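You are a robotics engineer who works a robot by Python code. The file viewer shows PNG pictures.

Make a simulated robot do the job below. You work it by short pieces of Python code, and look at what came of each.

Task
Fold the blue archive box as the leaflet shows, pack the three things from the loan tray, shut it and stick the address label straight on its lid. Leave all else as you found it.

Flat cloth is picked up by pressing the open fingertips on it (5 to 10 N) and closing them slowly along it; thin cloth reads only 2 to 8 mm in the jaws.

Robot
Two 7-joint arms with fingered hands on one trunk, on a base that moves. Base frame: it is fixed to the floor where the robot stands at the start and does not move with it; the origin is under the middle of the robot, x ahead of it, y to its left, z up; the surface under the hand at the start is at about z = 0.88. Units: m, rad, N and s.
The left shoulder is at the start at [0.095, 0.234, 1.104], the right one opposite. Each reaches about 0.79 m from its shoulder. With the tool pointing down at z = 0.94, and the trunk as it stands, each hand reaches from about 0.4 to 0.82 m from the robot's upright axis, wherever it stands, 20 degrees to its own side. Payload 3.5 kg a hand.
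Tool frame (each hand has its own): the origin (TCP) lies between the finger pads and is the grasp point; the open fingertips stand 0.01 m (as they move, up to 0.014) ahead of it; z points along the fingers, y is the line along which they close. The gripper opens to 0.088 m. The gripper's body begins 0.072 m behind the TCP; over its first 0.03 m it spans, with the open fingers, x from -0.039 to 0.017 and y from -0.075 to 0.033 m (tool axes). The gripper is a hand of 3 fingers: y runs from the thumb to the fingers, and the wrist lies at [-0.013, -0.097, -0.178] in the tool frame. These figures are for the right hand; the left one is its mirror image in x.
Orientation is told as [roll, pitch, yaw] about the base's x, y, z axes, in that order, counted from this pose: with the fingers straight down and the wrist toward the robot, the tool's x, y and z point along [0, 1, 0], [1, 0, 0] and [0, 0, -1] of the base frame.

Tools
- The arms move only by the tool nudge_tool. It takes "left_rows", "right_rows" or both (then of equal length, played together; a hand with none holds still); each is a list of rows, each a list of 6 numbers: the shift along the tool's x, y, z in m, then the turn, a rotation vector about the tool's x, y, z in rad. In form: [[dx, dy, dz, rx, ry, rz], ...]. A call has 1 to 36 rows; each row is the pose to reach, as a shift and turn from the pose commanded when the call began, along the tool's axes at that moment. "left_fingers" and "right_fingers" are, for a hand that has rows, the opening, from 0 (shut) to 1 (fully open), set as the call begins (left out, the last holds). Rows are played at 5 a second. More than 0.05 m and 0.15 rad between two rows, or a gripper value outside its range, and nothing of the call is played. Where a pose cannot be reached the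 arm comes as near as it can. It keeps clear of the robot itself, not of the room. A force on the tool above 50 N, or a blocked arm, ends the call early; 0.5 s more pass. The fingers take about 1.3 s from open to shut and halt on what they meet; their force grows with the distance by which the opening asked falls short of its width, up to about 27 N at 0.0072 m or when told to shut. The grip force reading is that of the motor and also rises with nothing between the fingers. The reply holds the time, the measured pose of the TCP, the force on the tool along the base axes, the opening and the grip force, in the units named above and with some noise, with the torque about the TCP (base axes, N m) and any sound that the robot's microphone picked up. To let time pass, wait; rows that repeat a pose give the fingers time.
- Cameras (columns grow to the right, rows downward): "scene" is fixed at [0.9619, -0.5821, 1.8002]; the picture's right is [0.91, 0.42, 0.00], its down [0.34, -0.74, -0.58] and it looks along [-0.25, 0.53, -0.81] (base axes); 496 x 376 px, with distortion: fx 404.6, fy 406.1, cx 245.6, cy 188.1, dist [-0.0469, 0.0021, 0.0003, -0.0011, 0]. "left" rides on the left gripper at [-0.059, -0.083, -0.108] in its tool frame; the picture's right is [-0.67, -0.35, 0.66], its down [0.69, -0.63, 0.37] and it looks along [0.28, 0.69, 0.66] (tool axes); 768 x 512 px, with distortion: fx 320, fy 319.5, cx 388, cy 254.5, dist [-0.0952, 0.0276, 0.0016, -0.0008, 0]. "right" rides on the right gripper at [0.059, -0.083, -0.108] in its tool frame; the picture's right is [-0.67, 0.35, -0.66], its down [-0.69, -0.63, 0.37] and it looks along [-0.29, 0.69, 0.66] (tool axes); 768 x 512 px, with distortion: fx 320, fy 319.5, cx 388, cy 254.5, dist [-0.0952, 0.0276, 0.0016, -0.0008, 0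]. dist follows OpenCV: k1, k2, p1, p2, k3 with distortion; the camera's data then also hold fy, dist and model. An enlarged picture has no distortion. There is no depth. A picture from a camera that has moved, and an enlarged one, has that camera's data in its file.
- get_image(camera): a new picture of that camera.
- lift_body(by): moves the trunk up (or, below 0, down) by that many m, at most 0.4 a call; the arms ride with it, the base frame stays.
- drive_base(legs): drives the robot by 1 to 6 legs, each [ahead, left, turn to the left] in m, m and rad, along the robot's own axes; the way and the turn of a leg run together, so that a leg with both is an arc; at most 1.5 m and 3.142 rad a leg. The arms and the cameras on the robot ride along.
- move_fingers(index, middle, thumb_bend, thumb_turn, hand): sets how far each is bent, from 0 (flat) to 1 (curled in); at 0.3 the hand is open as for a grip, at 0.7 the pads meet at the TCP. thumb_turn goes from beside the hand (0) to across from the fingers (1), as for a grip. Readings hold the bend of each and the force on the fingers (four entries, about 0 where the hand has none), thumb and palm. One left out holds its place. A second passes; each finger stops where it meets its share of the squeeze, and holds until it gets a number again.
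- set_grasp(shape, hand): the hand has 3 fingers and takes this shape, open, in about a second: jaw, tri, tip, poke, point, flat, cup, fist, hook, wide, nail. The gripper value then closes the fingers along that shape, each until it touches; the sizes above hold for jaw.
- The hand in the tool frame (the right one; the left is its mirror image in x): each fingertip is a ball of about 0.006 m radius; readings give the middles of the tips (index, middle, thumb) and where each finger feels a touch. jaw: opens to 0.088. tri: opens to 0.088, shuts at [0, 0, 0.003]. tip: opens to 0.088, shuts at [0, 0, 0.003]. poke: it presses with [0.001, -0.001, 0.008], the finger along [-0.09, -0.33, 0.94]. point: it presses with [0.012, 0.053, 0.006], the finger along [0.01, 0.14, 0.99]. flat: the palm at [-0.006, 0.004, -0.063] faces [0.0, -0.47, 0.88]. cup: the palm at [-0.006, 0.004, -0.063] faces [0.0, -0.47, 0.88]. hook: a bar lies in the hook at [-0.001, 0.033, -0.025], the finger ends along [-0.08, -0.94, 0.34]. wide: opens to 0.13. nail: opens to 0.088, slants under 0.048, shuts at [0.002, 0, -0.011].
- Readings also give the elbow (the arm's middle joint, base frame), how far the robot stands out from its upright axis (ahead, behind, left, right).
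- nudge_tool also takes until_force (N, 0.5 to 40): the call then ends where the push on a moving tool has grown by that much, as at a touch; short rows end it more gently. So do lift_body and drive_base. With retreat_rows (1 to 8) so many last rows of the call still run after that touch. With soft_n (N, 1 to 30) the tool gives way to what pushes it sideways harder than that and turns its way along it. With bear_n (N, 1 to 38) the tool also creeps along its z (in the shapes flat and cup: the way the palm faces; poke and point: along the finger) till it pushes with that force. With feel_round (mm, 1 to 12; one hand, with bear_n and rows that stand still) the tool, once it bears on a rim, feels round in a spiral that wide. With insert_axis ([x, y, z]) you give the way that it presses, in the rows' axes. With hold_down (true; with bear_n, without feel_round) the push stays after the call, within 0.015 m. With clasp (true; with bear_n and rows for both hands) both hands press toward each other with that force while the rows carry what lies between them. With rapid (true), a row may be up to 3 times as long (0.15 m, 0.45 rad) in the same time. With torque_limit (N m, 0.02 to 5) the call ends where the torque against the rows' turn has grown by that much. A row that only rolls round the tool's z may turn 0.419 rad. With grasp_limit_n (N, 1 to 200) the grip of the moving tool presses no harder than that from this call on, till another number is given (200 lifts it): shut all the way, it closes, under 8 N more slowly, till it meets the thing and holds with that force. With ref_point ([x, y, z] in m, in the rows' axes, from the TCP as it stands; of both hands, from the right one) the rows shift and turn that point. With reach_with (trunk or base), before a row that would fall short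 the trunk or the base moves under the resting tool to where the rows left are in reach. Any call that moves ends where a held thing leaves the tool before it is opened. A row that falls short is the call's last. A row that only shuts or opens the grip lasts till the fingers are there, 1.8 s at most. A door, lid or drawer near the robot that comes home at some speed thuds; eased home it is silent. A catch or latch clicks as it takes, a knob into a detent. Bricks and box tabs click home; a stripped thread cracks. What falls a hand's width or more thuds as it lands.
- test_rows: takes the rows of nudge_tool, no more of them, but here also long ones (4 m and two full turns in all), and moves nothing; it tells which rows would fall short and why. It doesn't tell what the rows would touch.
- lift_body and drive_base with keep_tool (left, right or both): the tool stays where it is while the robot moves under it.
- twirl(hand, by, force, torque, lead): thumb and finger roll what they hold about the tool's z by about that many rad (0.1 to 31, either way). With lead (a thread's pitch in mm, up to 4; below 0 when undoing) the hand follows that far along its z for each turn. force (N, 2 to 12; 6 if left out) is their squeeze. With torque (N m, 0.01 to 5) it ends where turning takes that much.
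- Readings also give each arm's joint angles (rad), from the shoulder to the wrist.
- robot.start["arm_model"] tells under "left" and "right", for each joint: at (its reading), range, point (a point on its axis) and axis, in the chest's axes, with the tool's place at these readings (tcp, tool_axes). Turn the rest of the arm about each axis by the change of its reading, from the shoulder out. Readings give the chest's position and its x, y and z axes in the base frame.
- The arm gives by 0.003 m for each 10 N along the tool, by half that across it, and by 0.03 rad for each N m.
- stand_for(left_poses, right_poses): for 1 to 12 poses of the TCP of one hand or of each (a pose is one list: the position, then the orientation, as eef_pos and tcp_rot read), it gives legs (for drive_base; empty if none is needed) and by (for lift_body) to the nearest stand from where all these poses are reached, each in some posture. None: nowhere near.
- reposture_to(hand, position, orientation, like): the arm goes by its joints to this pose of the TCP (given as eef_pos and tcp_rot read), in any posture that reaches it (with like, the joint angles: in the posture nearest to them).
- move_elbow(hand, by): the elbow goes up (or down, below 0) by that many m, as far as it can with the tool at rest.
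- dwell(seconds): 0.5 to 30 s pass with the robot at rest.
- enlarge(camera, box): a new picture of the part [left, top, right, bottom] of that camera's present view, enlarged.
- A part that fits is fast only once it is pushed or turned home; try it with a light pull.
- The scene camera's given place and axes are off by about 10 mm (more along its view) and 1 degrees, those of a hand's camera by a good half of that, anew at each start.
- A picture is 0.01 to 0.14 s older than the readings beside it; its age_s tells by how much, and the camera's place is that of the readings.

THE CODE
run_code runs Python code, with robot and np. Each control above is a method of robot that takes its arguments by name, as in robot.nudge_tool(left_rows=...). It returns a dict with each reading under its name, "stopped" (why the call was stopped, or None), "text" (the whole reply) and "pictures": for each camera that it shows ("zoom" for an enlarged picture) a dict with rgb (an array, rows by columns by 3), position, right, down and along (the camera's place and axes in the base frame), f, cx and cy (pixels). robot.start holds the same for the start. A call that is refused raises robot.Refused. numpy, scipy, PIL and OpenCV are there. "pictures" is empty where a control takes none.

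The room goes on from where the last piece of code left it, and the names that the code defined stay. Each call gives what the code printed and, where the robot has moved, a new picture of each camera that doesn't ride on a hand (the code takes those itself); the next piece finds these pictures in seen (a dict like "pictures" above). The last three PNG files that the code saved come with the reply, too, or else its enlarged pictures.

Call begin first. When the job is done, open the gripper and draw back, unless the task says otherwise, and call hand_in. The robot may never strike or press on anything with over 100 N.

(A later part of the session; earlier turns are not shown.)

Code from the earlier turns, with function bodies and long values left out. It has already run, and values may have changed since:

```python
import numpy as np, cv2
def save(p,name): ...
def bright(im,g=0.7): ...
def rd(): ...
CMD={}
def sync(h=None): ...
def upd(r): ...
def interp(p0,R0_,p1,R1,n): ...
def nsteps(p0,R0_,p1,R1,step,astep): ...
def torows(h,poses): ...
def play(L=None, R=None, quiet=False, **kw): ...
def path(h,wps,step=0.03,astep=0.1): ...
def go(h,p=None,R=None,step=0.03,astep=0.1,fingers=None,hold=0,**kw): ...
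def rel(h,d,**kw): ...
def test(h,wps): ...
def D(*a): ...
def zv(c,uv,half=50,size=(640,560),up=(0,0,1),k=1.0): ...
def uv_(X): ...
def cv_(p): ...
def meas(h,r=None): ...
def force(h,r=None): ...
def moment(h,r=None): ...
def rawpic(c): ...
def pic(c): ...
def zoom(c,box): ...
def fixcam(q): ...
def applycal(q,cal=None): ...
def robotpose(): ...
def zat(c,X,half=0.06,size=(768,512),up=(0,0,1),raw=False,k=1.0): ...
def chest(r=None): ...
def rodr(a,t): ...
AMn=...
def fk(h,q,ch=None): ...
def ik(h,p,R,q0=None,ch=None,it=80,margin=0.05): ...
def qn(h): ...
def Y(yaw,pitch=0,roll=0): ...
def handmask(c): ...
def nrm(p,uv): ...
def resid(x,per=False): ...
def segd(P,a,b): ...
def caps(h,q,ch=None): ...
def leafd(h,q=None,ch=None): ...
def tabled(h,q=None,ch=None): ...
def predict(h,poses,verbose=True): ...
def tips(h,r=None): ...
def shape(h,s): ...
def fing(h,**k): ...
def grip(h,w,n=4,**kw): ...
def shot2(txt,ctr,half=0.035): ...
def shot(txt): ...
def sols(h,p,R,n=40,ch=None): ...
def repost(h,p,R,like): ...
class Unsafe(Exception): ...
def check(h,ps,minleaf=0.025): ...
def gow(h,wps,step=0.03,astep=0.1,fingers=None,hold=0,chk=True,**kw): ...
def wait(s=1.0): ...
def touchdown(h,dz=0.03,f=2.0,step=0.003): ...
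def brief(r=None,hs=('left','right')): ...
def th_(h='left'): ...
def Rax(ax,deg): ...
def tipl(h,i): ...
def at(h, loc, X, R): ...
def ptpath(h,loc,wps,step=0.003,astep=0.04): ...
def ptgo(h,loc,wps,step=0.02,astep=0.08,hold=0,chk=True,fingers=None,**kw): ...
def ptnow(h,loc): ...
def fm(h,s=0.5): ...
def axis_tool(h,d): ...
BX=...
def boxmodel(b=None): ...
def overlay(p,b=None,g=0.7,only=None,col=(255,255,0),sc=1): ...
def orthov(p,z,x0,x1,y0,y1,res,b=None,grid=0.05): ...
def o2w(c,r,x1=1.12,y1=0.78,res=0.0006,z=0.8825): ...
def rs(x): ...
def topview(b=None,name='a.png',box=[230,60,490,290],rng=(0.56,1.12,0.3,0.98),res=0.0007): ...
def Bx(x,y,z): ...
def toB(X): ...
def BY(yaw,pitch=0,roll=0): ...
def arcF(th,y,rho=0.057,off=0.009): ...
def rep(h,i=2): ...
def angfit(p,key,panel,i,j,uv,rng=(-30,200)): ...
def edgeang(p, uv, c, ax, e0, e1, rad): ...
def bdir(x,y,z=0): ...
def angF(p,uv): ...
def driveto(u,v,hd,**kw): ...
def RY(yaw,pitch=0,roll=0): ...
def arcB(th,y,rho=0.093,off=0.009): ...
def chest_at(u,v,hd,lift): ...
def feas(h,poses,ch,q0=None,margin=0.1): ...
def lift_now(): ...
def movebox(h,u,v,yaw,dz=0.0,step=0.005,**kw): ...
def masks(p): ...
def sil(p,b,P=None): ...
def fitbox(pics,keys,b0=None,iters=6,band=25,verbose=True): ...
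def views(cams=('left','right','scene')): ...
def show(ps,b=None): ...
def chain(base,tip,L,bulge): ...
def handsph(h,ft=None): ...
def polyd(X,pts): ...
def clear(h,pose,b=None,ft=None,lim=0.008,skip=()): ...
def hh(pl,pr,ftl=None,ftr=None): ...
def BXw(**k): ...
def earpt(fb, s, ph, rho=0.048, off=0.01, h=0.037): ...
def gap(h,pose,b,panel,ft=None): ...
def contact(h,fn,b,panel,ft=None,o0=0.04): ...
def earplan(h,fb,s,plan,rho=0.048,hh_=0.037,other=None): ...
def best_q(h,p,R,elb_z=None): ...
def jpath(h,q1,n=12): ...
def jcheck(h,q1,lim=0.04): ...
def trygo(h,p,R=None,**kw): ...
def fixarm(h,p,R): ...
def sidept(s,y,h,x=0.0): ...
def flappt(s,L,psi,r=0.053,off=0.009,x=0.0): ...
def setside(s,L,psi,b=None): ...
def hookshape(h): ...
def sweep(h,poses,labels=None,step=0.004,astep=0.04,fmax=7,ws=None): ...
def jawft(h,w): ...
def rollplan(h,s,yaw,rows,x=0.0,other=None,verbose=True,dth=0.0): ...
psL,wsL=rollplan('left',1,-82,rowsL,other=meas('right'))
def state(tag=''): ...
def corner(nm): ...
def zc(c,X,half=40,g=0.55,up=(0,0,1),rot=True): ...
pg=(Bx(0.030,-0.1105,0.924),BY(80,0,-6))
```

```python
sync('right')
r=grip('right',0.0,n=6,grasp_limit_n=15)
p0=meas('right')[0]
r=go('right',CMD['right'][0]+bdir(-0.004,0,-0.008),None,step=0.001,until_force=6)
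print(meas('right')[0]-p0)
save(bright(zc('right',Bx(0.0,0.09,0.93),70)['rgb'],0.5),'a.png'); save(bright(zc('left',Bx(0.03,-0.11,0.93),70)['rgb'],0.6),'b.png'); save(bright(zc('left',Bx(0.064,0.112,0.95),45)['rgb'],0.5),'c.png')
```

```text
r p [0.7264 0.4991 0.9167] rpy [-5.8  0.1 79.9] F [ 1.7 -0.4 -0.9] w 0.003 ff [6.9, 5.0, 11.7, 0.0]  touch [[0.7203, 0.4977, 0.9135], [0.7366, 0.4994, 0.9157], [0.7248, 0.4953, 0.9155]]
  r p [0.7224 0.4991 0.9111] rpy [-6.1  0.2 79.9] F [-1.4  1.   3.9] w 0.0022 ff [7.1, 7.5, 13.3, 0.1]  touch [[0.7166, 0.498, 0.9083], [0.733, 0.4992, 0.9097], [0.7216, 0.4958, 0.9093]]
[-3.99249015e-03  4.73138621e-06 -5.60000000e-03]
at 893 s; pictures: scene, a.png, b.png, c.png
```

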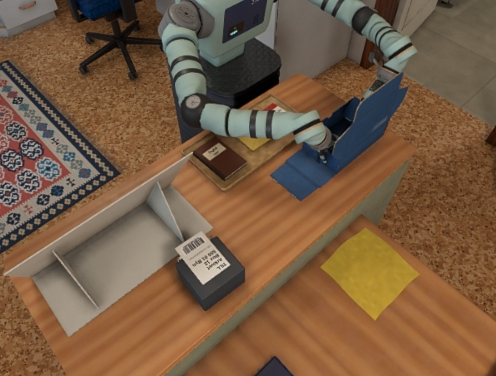

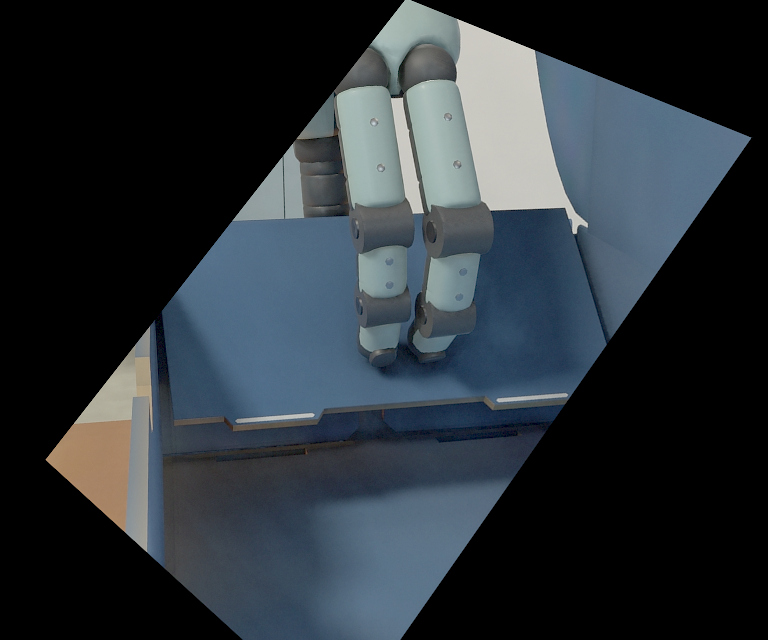

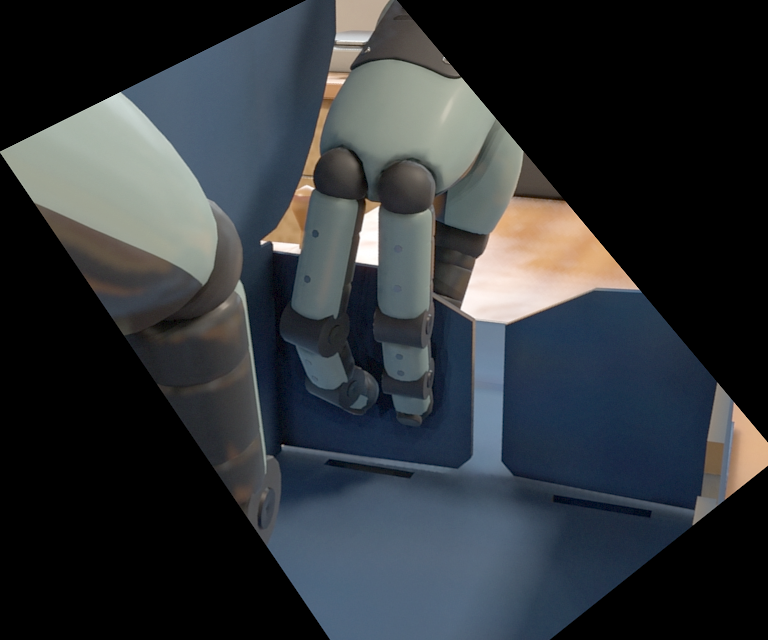

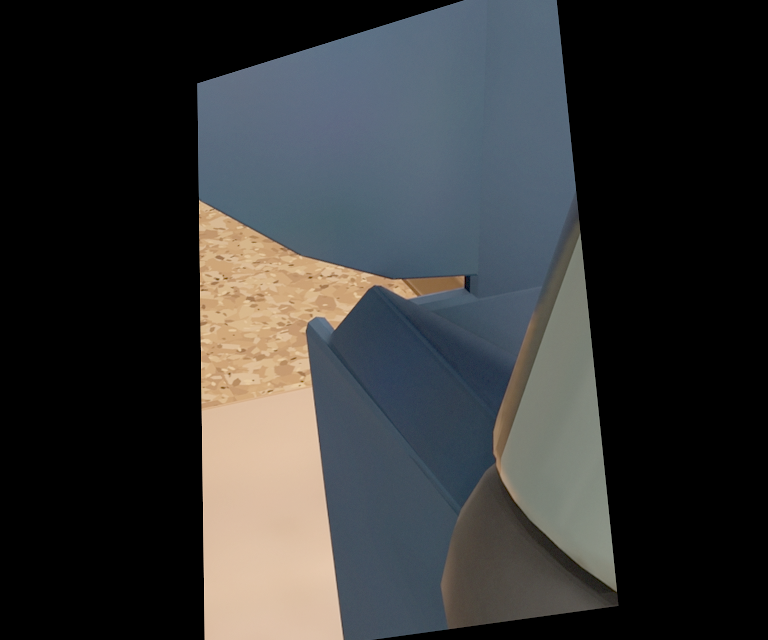

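```python
BX.update(B=90,lid=-2)
VW=views(); b=fitbox(VW,['u','v','yaw']); 
print('left now',np.round(toB(meas('left')[0]),4), 'tips',[np.round(toB(t),4) for t in tips('left')])
brief()
show(VW,b)
```

```text
{'u': 0.6973, 'v': 0.6092, 'yaw': -0.2}
left now [-0.0063  0.0947  0.9327] tips [array([-0.0077,  0.0682,  0.9303]), array([0.0069, 0.0679, 0.9309]), array([-0.0109,  0.1233,  0.9289])]
  l p [0.6912 0.7045 0.9327] rpy [ -0.3  -1.2 -82.5] F [0.1 0.9 0.1] w 0.0431 ff [0.0, 0.7, 0.5, 0.1]  touch [None, [0.7072, 0.679, 0.9227], [0.687, 0.7272, 0.9304]]
  r p [0.7224 0.4991 0.9111] rpy [-6.1  0.2 79.9] F [-1.4  1.   3.9] w 0.0022 ff [7.1, 7.5, 13.3, 0.1]  touch [[0.7166, 0.498, 0.9083], [0.733, 0.4992, 0.9097], [0.7216, 0.4958, 0.9093]]
at 893 s; pictures: a.png, b.png, c.png
```

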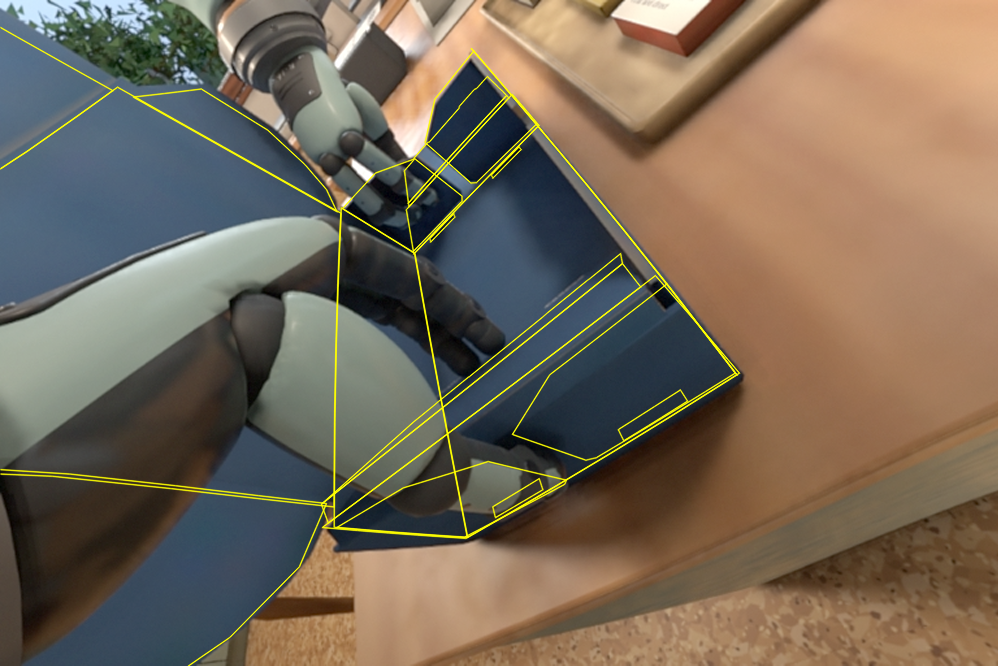

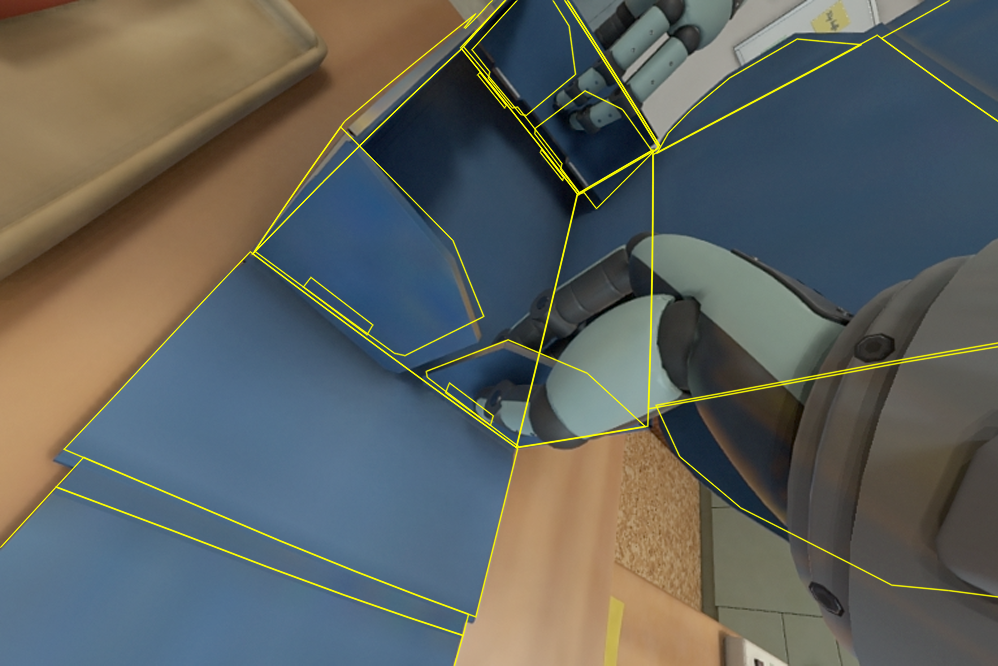

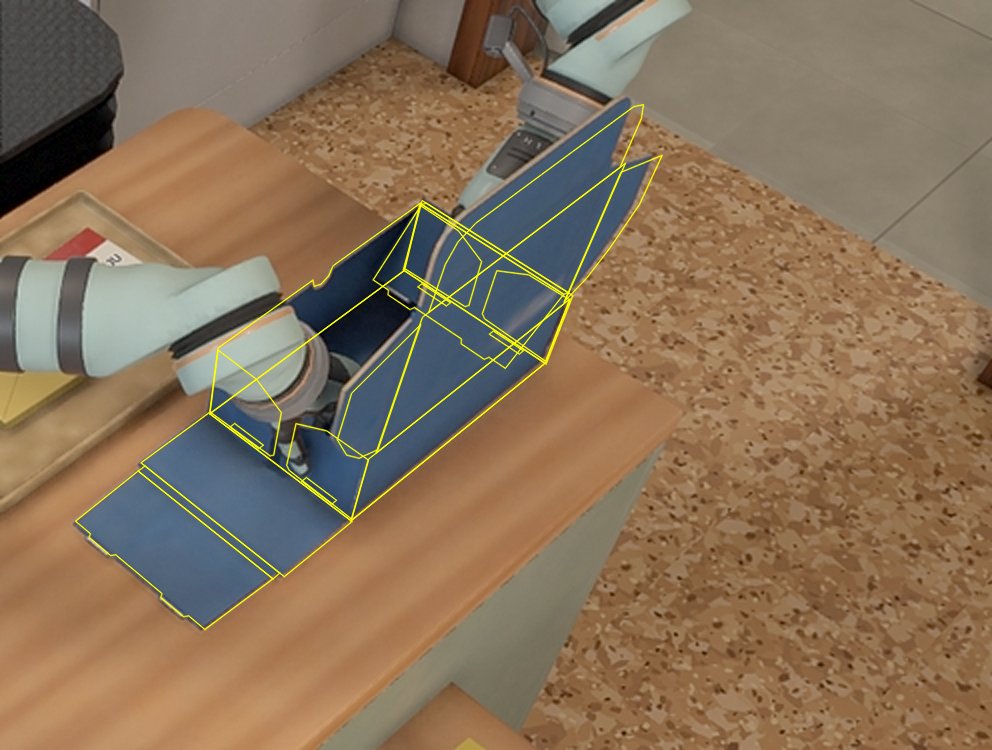

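```python
BX.update(u=b['u'],v=b['v'],yaw=b['yaw'])
psL2=[(p+np.array([0,-0.0042,0]),R) for p,R in psL]
def rollstep(h,P,w,fmax=8):
    r=go(h,P[0],P[1],step=0.002,astep=0.03,fingers=float(w),until_force=fmax,chk=False)
    print('   tips',[np.round(toB(t),4) for t in tips(h)])
    return r
rollstep('left',psL2[9],wsL[9])
rollstep('left',psL2[10],wsL[10])
save(bright(zc('right',Bx(0.0,0.09,0.92),70)['rgb'],0.5),'a.png'); save(bright(zc('left',Bx(0.064,0.112,0.95),45)['rgb'],0.5),'c.png')
```

```text
l p [0.6906 0.7022 0.9331] rpy [ -0.3  -1.2 -82.5] F [-0.8  0.3  0.3] w 0.0468 ff [0.0, 0.8, 0.5, 0.0]  touch [None, [0.7078, 0.6741, 0.9235], [0.6862, 0.7277, 0.9313]]
   tips [array([-0.008 ,  0.0641,  0.9312]), array([0.0058, 0.0651, 0.9315]), array([-0.0109,  0.1235,  0.9304])]
  l p [0.6913 0.7052 0.9264] rpy [  0.1   3.9 -82.5] F [ 0.7 -1.1  0.7] w 0.0315 ff [0.9, 0.2, 0.7, 0.0]  touch [[0.6892, 0.6896, 0.9196], None, [0.6882, 0.7203, 0.9252]]
   tips [array([-0.0082,  0.0759,  0.9221]), array([0.0063, 0.0749, 0.9219]), array([-0.0091,  0.1171,  0.9245])]
at 896 s; pictures: scene, a.png, c.png
```

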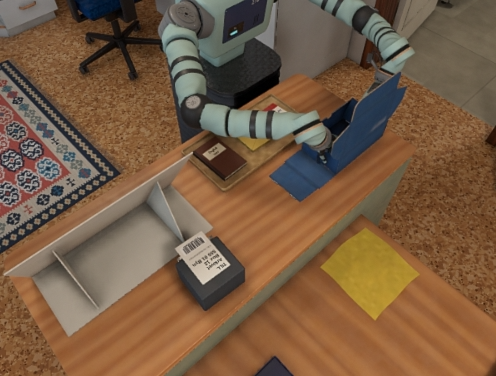

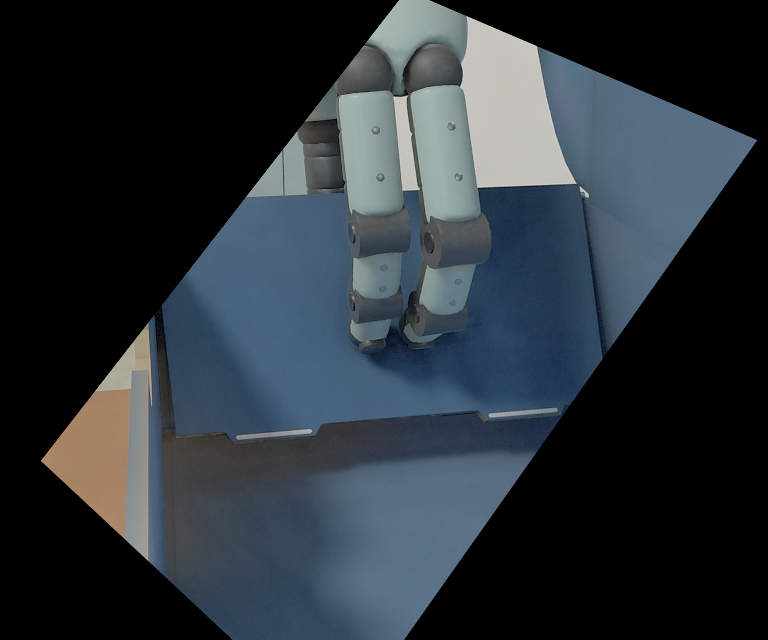

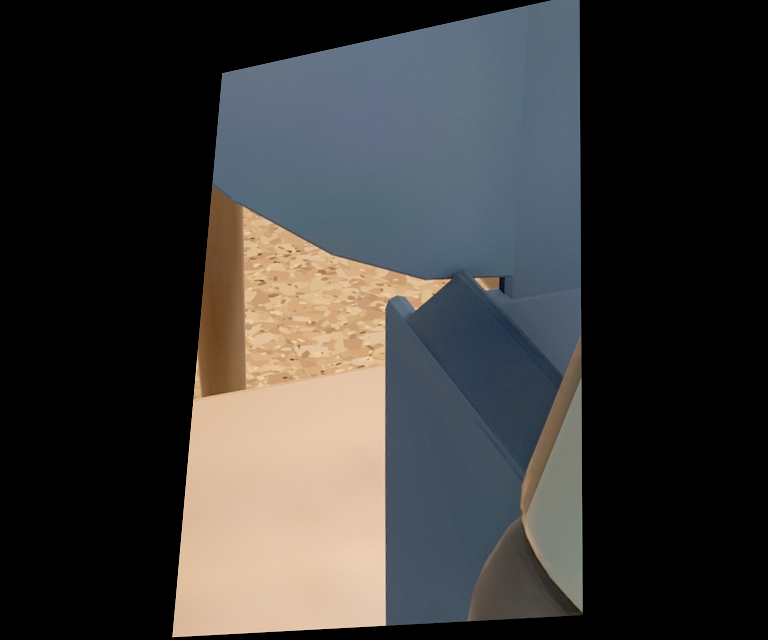

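```python
rollstep('left',psL2[11],wsL[11])
save(bright(zc('right',Bx(0.0,0.09,0.92),70)['rgb'],0.5),'a.png'); save(bright(zc('left',Bx(0.064,0.112,0.95),45)['rgb'],0.5),'c.png');save(bright(zc('left',Bx(-0.064,0.108,0.95),45)['rgb'],0.5),'b.png')
```

```text
l p [0.6925 0.709  0.9215] rpy [ -0.3   7.8 -82.1] F [ 0.1 -0.8  0.9] w 0.0308 ff [0.9, 0.6, 0.0, 0.0]  touch [[0.6903, 0.6929, 0.9138], [0.7065, 0.6917, 0.9114], None]
   tips [array([-0.0069,  0.0801,  0.9159]), array([0.007 , 0.0788, 0.9149]), array([-0.0081,  0.121 ,  0.9211])]
at 898 s; pictures: scene, a.png, c.png, b.png
```

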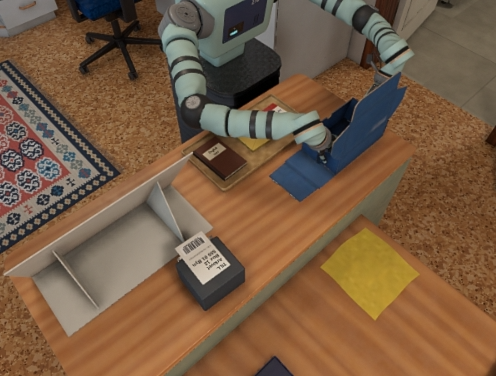

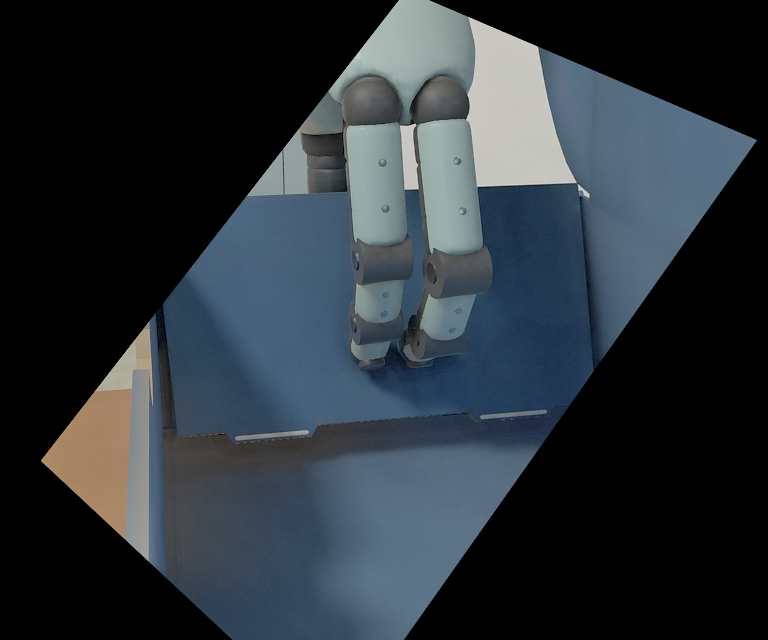

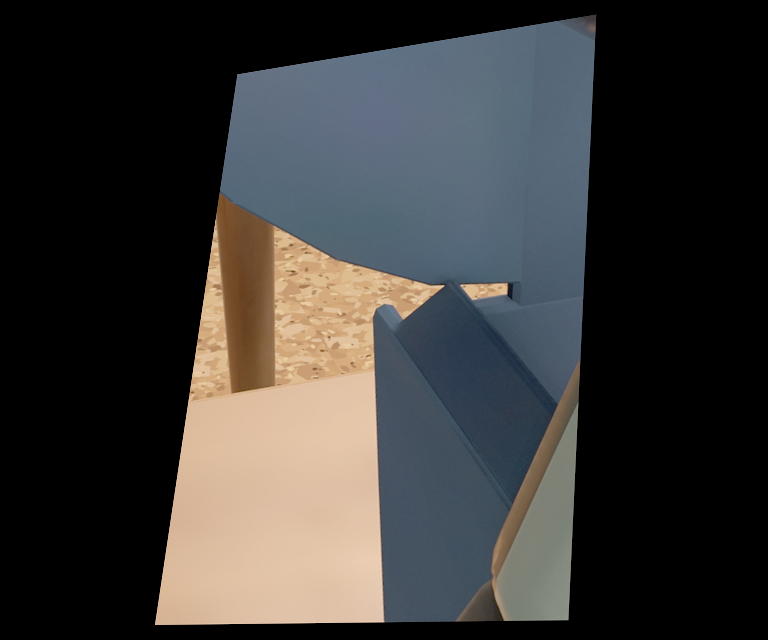

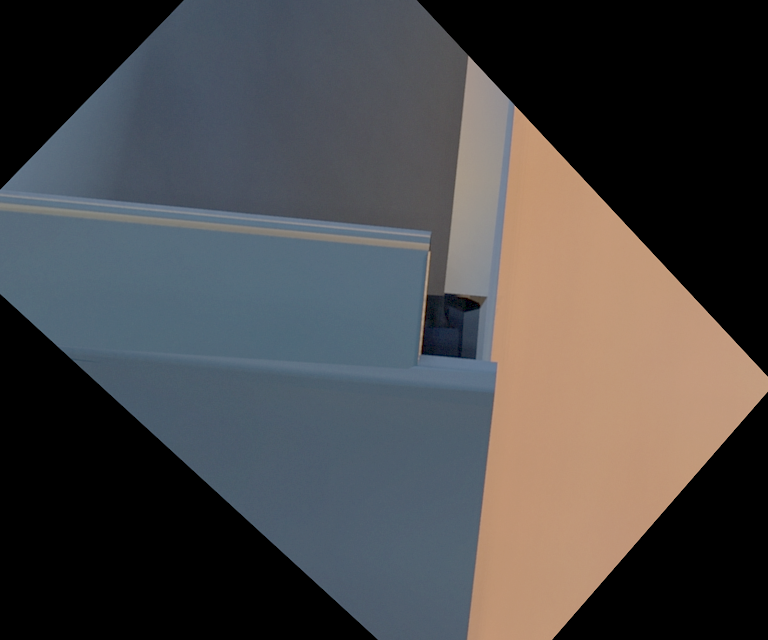

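```python
rollstep('left',psL2[12],0.24)
wait(0.5); brief(hs=('left',)); print([np.round(toB(t),4) for t in tips('left')])
save(bright(zc('right',Bx(0.0,0.09,0.92),70)['rgb'],0.5),'a.png'); save(bright(zc('left',Bx(0.064,0.112,0.95),45)['rgb'],0.5),'c.png');save(bright(zc('left',Bx(-0.064,0.108,0.95),45)['rgb'],0.5),'b.png')
```

```text
l p [0.692  0.7135 0.9178] rpy [ -0.3   7.8 -82.2] F [ 0.8 -1.2  0.9] w 0.0213 ff [0.0, 1.4, 0.0, 0.0]  touch [None, [0.7037, 0.7025, 0.9129], None]
  STOPPED: stopped in row 4 (left hand): the held thing left the tool; the commanded pose is now the measured one
   tips [array([-0.0081,  0.0877,  0.9127]), array([0.0057, 0.0892, 0.9123]), array([-0.0089,  0.1203,  0.9177])]
  l p [0.6922 0.7136 0.9178] rpy [ -0.3   7.8 -82.1] F [ 0.  -1.6  0.6] w 0.0217 ff [0.0, 1.4, 0.0, 0.0]  touch [None, [0.7024, 0.7037, 0.9111], None]
[array([-0.0079,  0.0878,  0.9127]), array([0.0059, 0.0893, 0.9123]), array([-0.0088,  0.1204,  0.9177])]
at 901 s; pictures: scene, a.png, c.png, b.png
```

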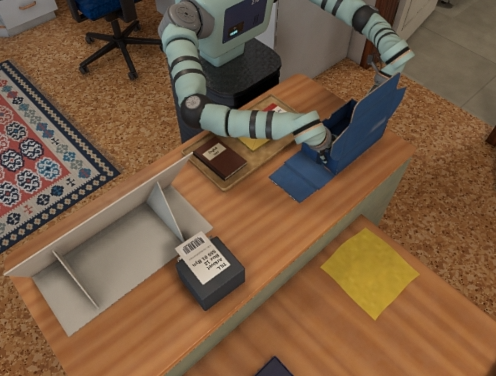

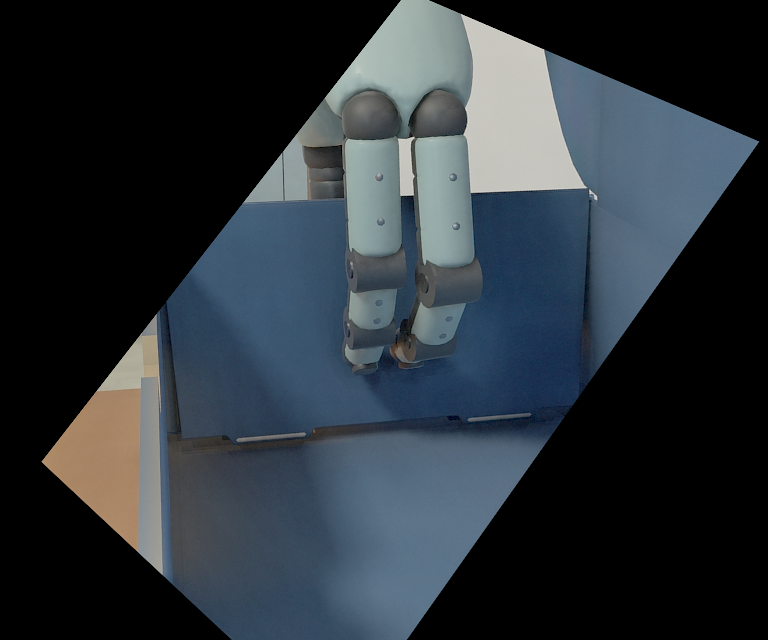

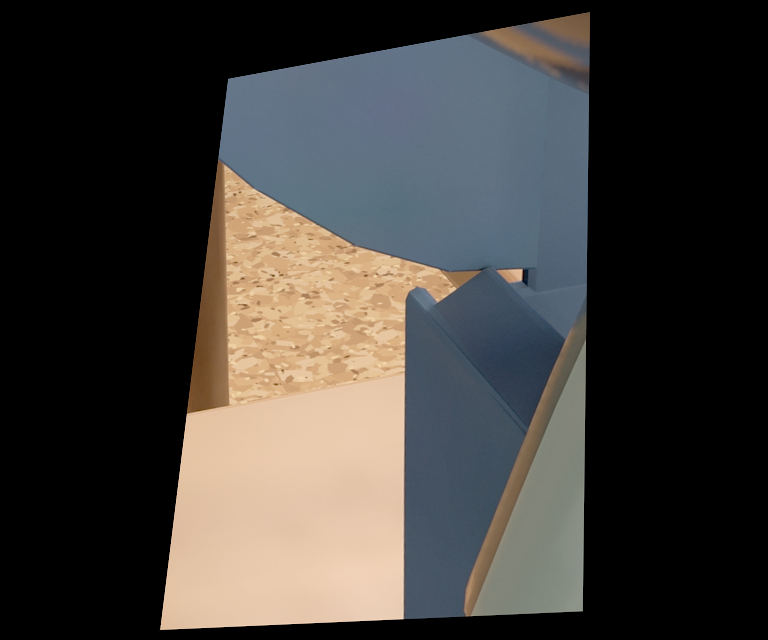

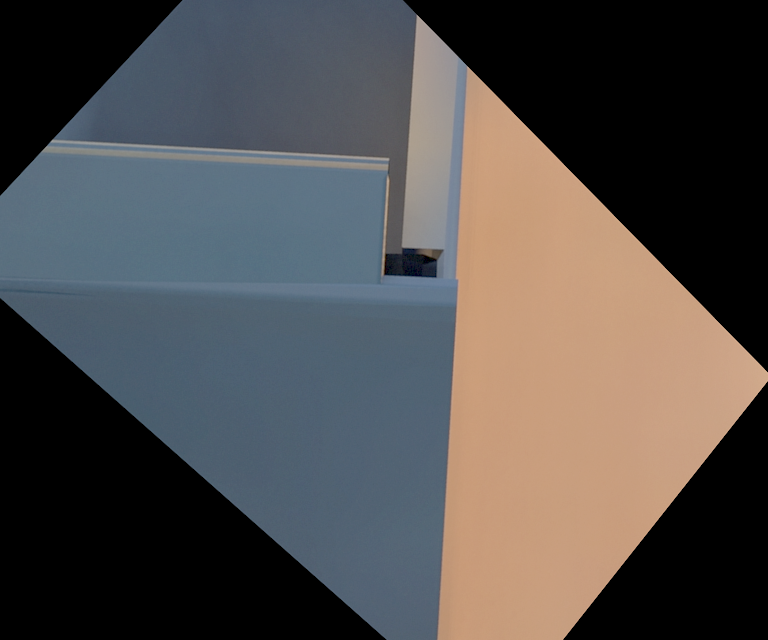

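```python
P=(Bx(-0.0045,0.1045,0.914),BY(-82,8,0))
r=rollstep('left',P,0.15)
wait(0.5); brief(hs=('left',)); print([np.round(toB(t),4) for t in tips('left')])
save(bright(zc('right',Bx(0.0,0.1,0.90),50)['rgb'],0.5),'a.png'); save(bright(zc('left',Bx(0.064,0.112,0.95),45)['rgb'],0.5),'c.png');save(bright(zc('left',Bx(-0.064,0.108,0.95),45)['rgb'],0.5),'b.png')
```

```text
l p [0.693  0.7126 0.9144] rpy [ -0.4   7.9 -82.2] F [-0.8  0.7  0.6] w 0.0165 ff [3.4, 2.5, 5.9, 0.1]  touch [[0.6899, 0.7059, 0.9123], [0.7045, 0.7056, 0.9106], [0.6918, 0.7152, 0.915]]
   tips [array([-0.0081,  0.093 ,  0.9104]), array([0.007 , 0.0922, 0.9104]), array([-0.0071,  0.1105,  0.9151])]
  l p [0.693  0.7125 0.9146] rpy [ -0.4   7.9 -82.3] F [ 0.2  1.2 -0.8] w 0.0158 ff [3.5, 2.6, 6.0, 0.0]  touch [[0.6902, 0.7052, 0.9114], [0.7032, 0.7049, 0.9105], [0.6923, 0.7155, 0.9148]]
[array([-0.0081,  0.0929,  0.911 ]), array([0.0069, 0.0921, 0.9106]), array([-0.0071,  0.1104,  0.9153])]
at 903 s; pictures: scene, a.png, c.png, b.png
```

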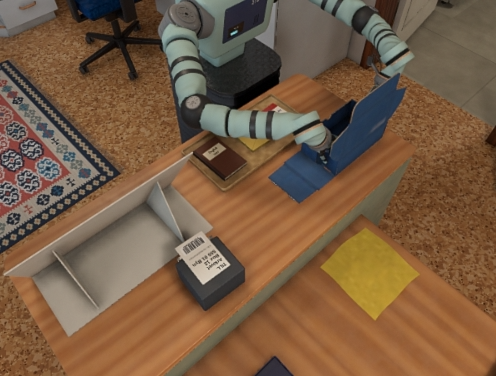

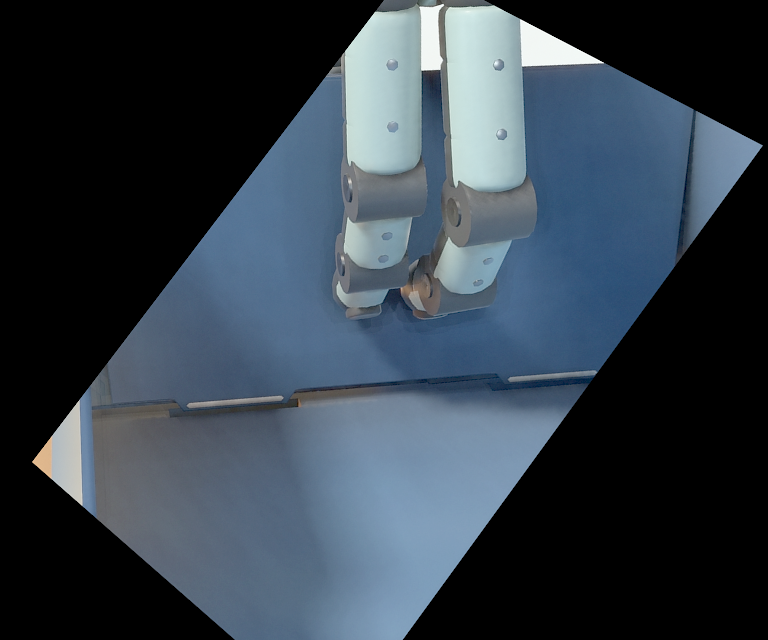

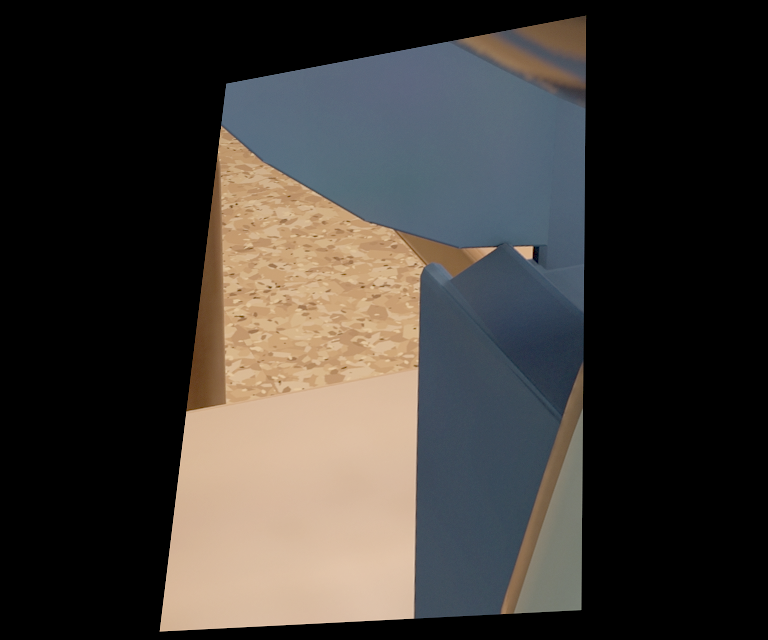

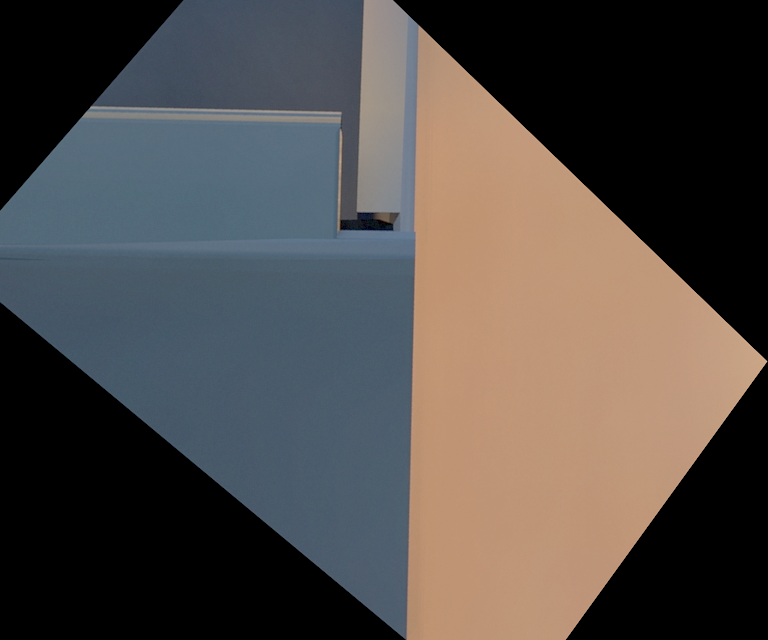

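```python
r=grip('left',0.0,n=4,grasp_limit_n=12)
print(r['text'][-300:])
r=go('left',CMD['left'][0]+[0,0,-0.005],None,step=0.001,until_force=10,chk=False)
print([np.round(toB(t),4) for t in tips('left')])
save(bright(zc('right',Bx(0.0,0.1,0.90),50)['rgb'],0.5),'a.png'); save(bright(zc('left',Bx(0.064,0.112,0.95),45)['rgb'],0.5),'c.png');save(bright(zc('left',Bx(-0.064,0.108,0.95),45)['rgb'],0.5),'b.png')
```

```text
l p [0.6926 0.7121 0.9149] rpy [ -0.1   8.4 -82.2] F [0.  0.4 0.7] w 0.0116 ff [4.6, 3.8, 9.4, 0.0]  touch [[0.6886, 0.7058, 0.9113], [0.7022, 0.7052, 0.9114], [0.6912, 0.7156, 0.9138]]
 the tool's z of: [0.698, -2.967]
trunk travel left (down, up): [-0.203, 0.252]
robot x, y, heading: [0.3387, 0.5505, -0.382]
stands out: [0.645, 0.259, 0.393, 0.456]
chest position: [0.3643, 0.5435, 1.1246]
chest axes: [[0.914, -0.3675, -0.1717], [0.3731, 0.9278, 0.0005], [0.1591, -0.0645, 0.9852]]
  l p [0.6933 0.7119 0.9116] rpy [ -0.    8.3 -82.1] F [-0.3 -0.3  9.3] w 0.0121 ff [5.8, 4.9, 10.1, 0.1]  touch [[0.6906, 0.7066, 0.9087], [0.7032, 0.7064, 0.9078], [0.6914, 0.7162, 0.911]]
[array([-0.0076,  0.093 ,  0.9085]), array([0.0053, 0.0935, 0.9077]), array([-0.005 ,  0.1107,  0.9113])]
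at 905 s; pictures: scene, a.png, c.png, b.png
```

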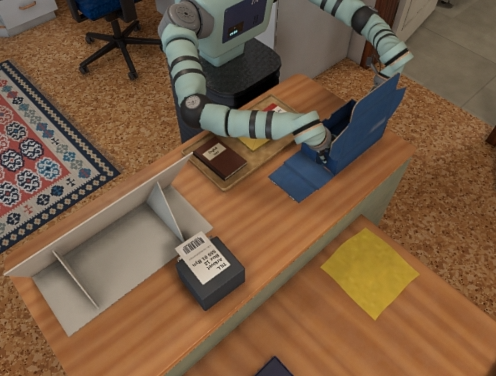

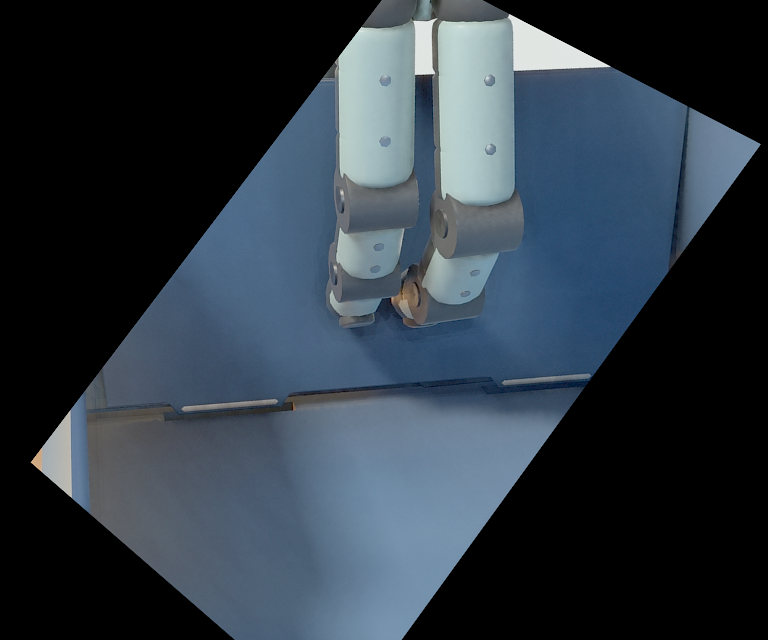

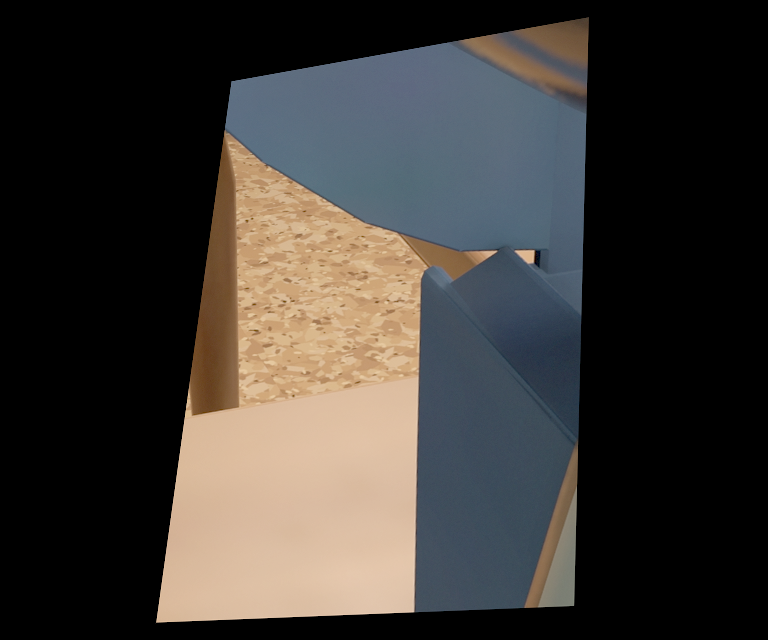

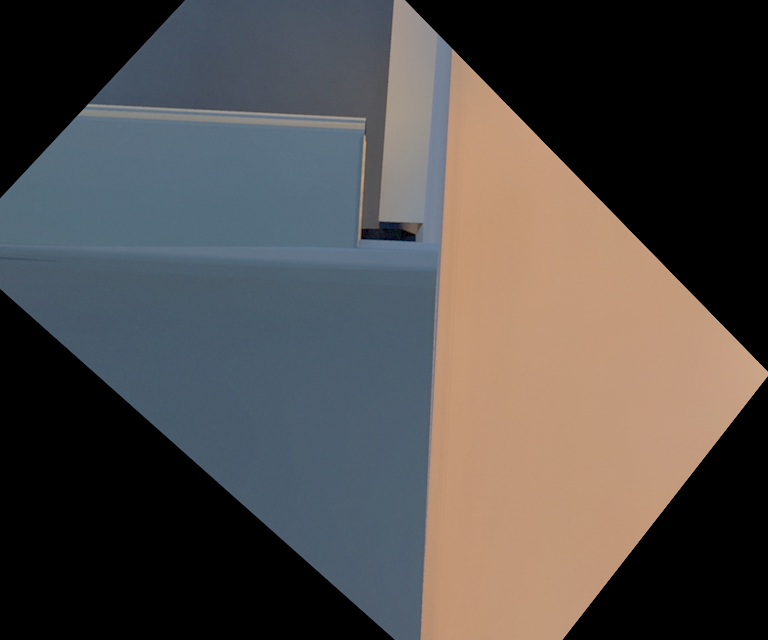

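```python
za=zc('right',Bx(-0.034,0.104,0.886),24); zb=zc('right',Bx(0.034,0.104,0.886),24)
save(bright(za['rgb'],0.45),'a.png'); save(bright(zb['rgb'],0.45),'b.png')
zs=zc('left',Bx(0.064,0.112,0.95),40); save(bright(zs['rgb'],0.5),'c.png')
print(np.round(toB(zs['position']),4), zs['f'], np.round(toB(za['position']),4), za['f'])
```

```text
[-0.0672  0.1608  1.0227] 1825.9 [-0.0594 -0.1915  1.0153] 3075.5
at 905 s; pictures: a.png, b.png, c.png
```

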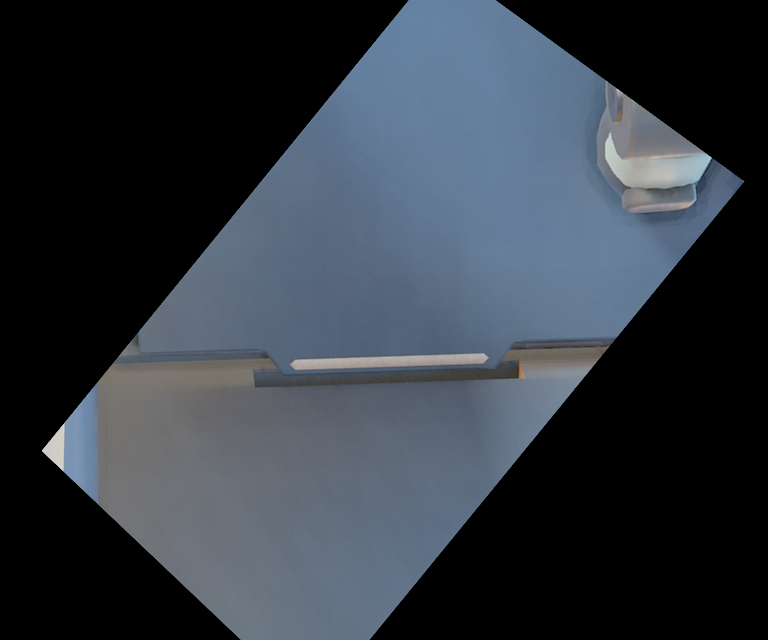

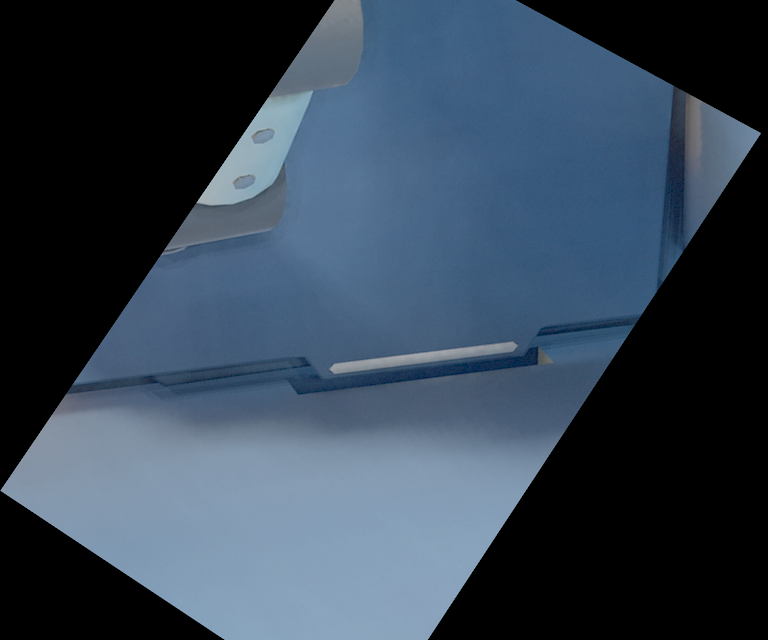

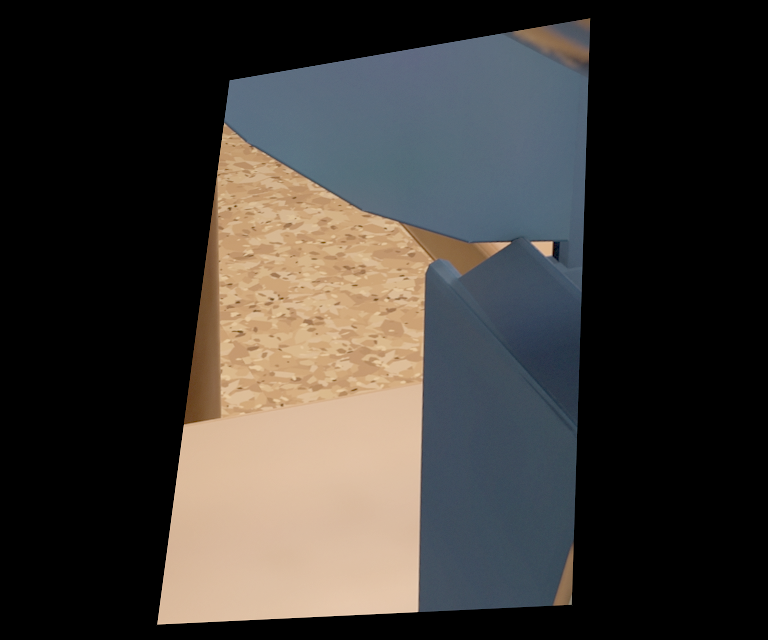

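```python
def sounds(r):
    return [ln for ln in r['text'].split('\n') if any(k in ln.lower() for k in ('click','sound','thud','crack','hear'))]
P=(CMD['left'][0]+[0,0,-0.003],BY(-82,18,0))
print(clear('left',P,BXw(L1=65,L2=115),lim=0.004))
r=go('left',P[0],P[1],step=0.001,astep=0.02,until_force=9,chk=False); print(sounds(r))
print([np.round(toB(t),4) for t in tips('left')])
za=zc('right',Bx(-0.034,0.104,0.886),24)
save(bright(za['rgb'],0.45),'a.png')
zs=zc('left',Bx(0.064,0.112,0.95),40); save(bright(zs['rgb'],0.5),'c.png')
```

```text
{'eFL': ('th2', -6), 'eBL': ('th2', 4), 'L': ('th2', -7), 'L1': ('th1', -4), 'L2': ('mid2', 0)}
  l p [0.6928 0.7108 0.9105] rpy [  0.3  17.7 -82.3] F [-1.5 -1.4  8.9] w 0.0112 ff [6.3, 6.1, 10.4, 0.0]  touch [[0.6891, 0.7064, 0.9062], [0.7052, 0.7071, 0.9019], [0.6907, 0.7154, 0.9107]]
[]
[array([-0.0094,  0.0946,  0.9063]), array([0.0047, 0.093 , 0.905 ]), array([-0.0055,  0.1099,  0.9112])]
at 908 s; pictures: scene, a.png, c.png
```

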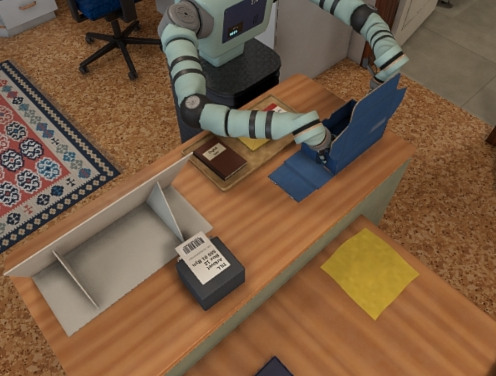

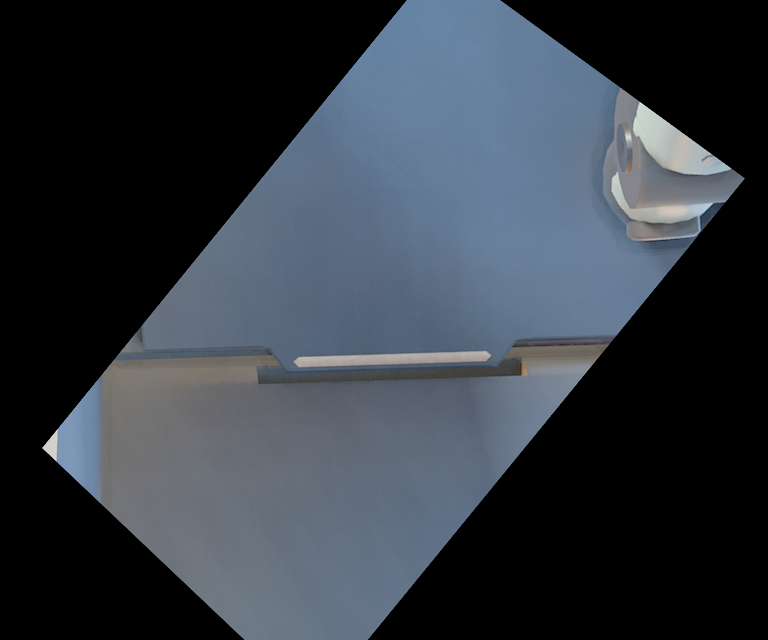

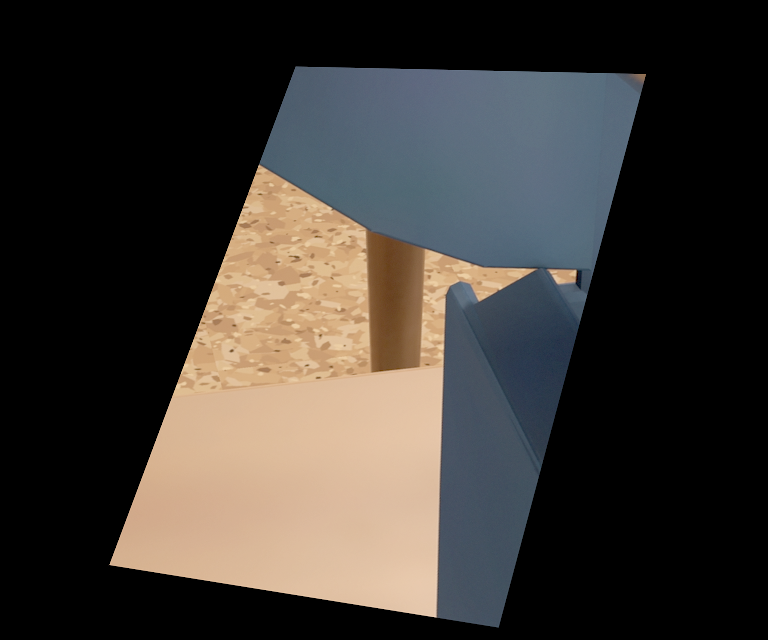

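```python
go('left',CMD['left'][0]+[0,0,0.003],BY(-82,6,0),step=0.001,astep=0.03,chk=False)
VW=views(); b=fitbox(VW,['u','v','yaw','lid']); 
BX.update(u=b['u'],v=b['v'],yaw=b['yaw'],lid=b['lid'],L1=65,L2=115)
show(VW)
zf=zc('left',Bx(-0.064,0.108,0.952),40); save(overlay(zf,None,g=0.5,only=['L','L1','F']),'a.png')
```

```text
l p [0.6946 0.7124 0.9109] rpy [ -0.1   6.  -82.2] F [ 0.1 -0.1  5.4] w 0.0095 ff [5.3, 4.4, 9.6, 0.0]  touch [[0.692, 0.7067, 0.9064], [0.7053, 0.7064, 0.9071], [0.6932, 0.7158, 0.9103]]
{'u': 0.6997, 'v': 0.6021, 'yaw': -1.3, 'lid': 4.5}
at 909 s; pictures: scene, b.png, c.png, a.png
```

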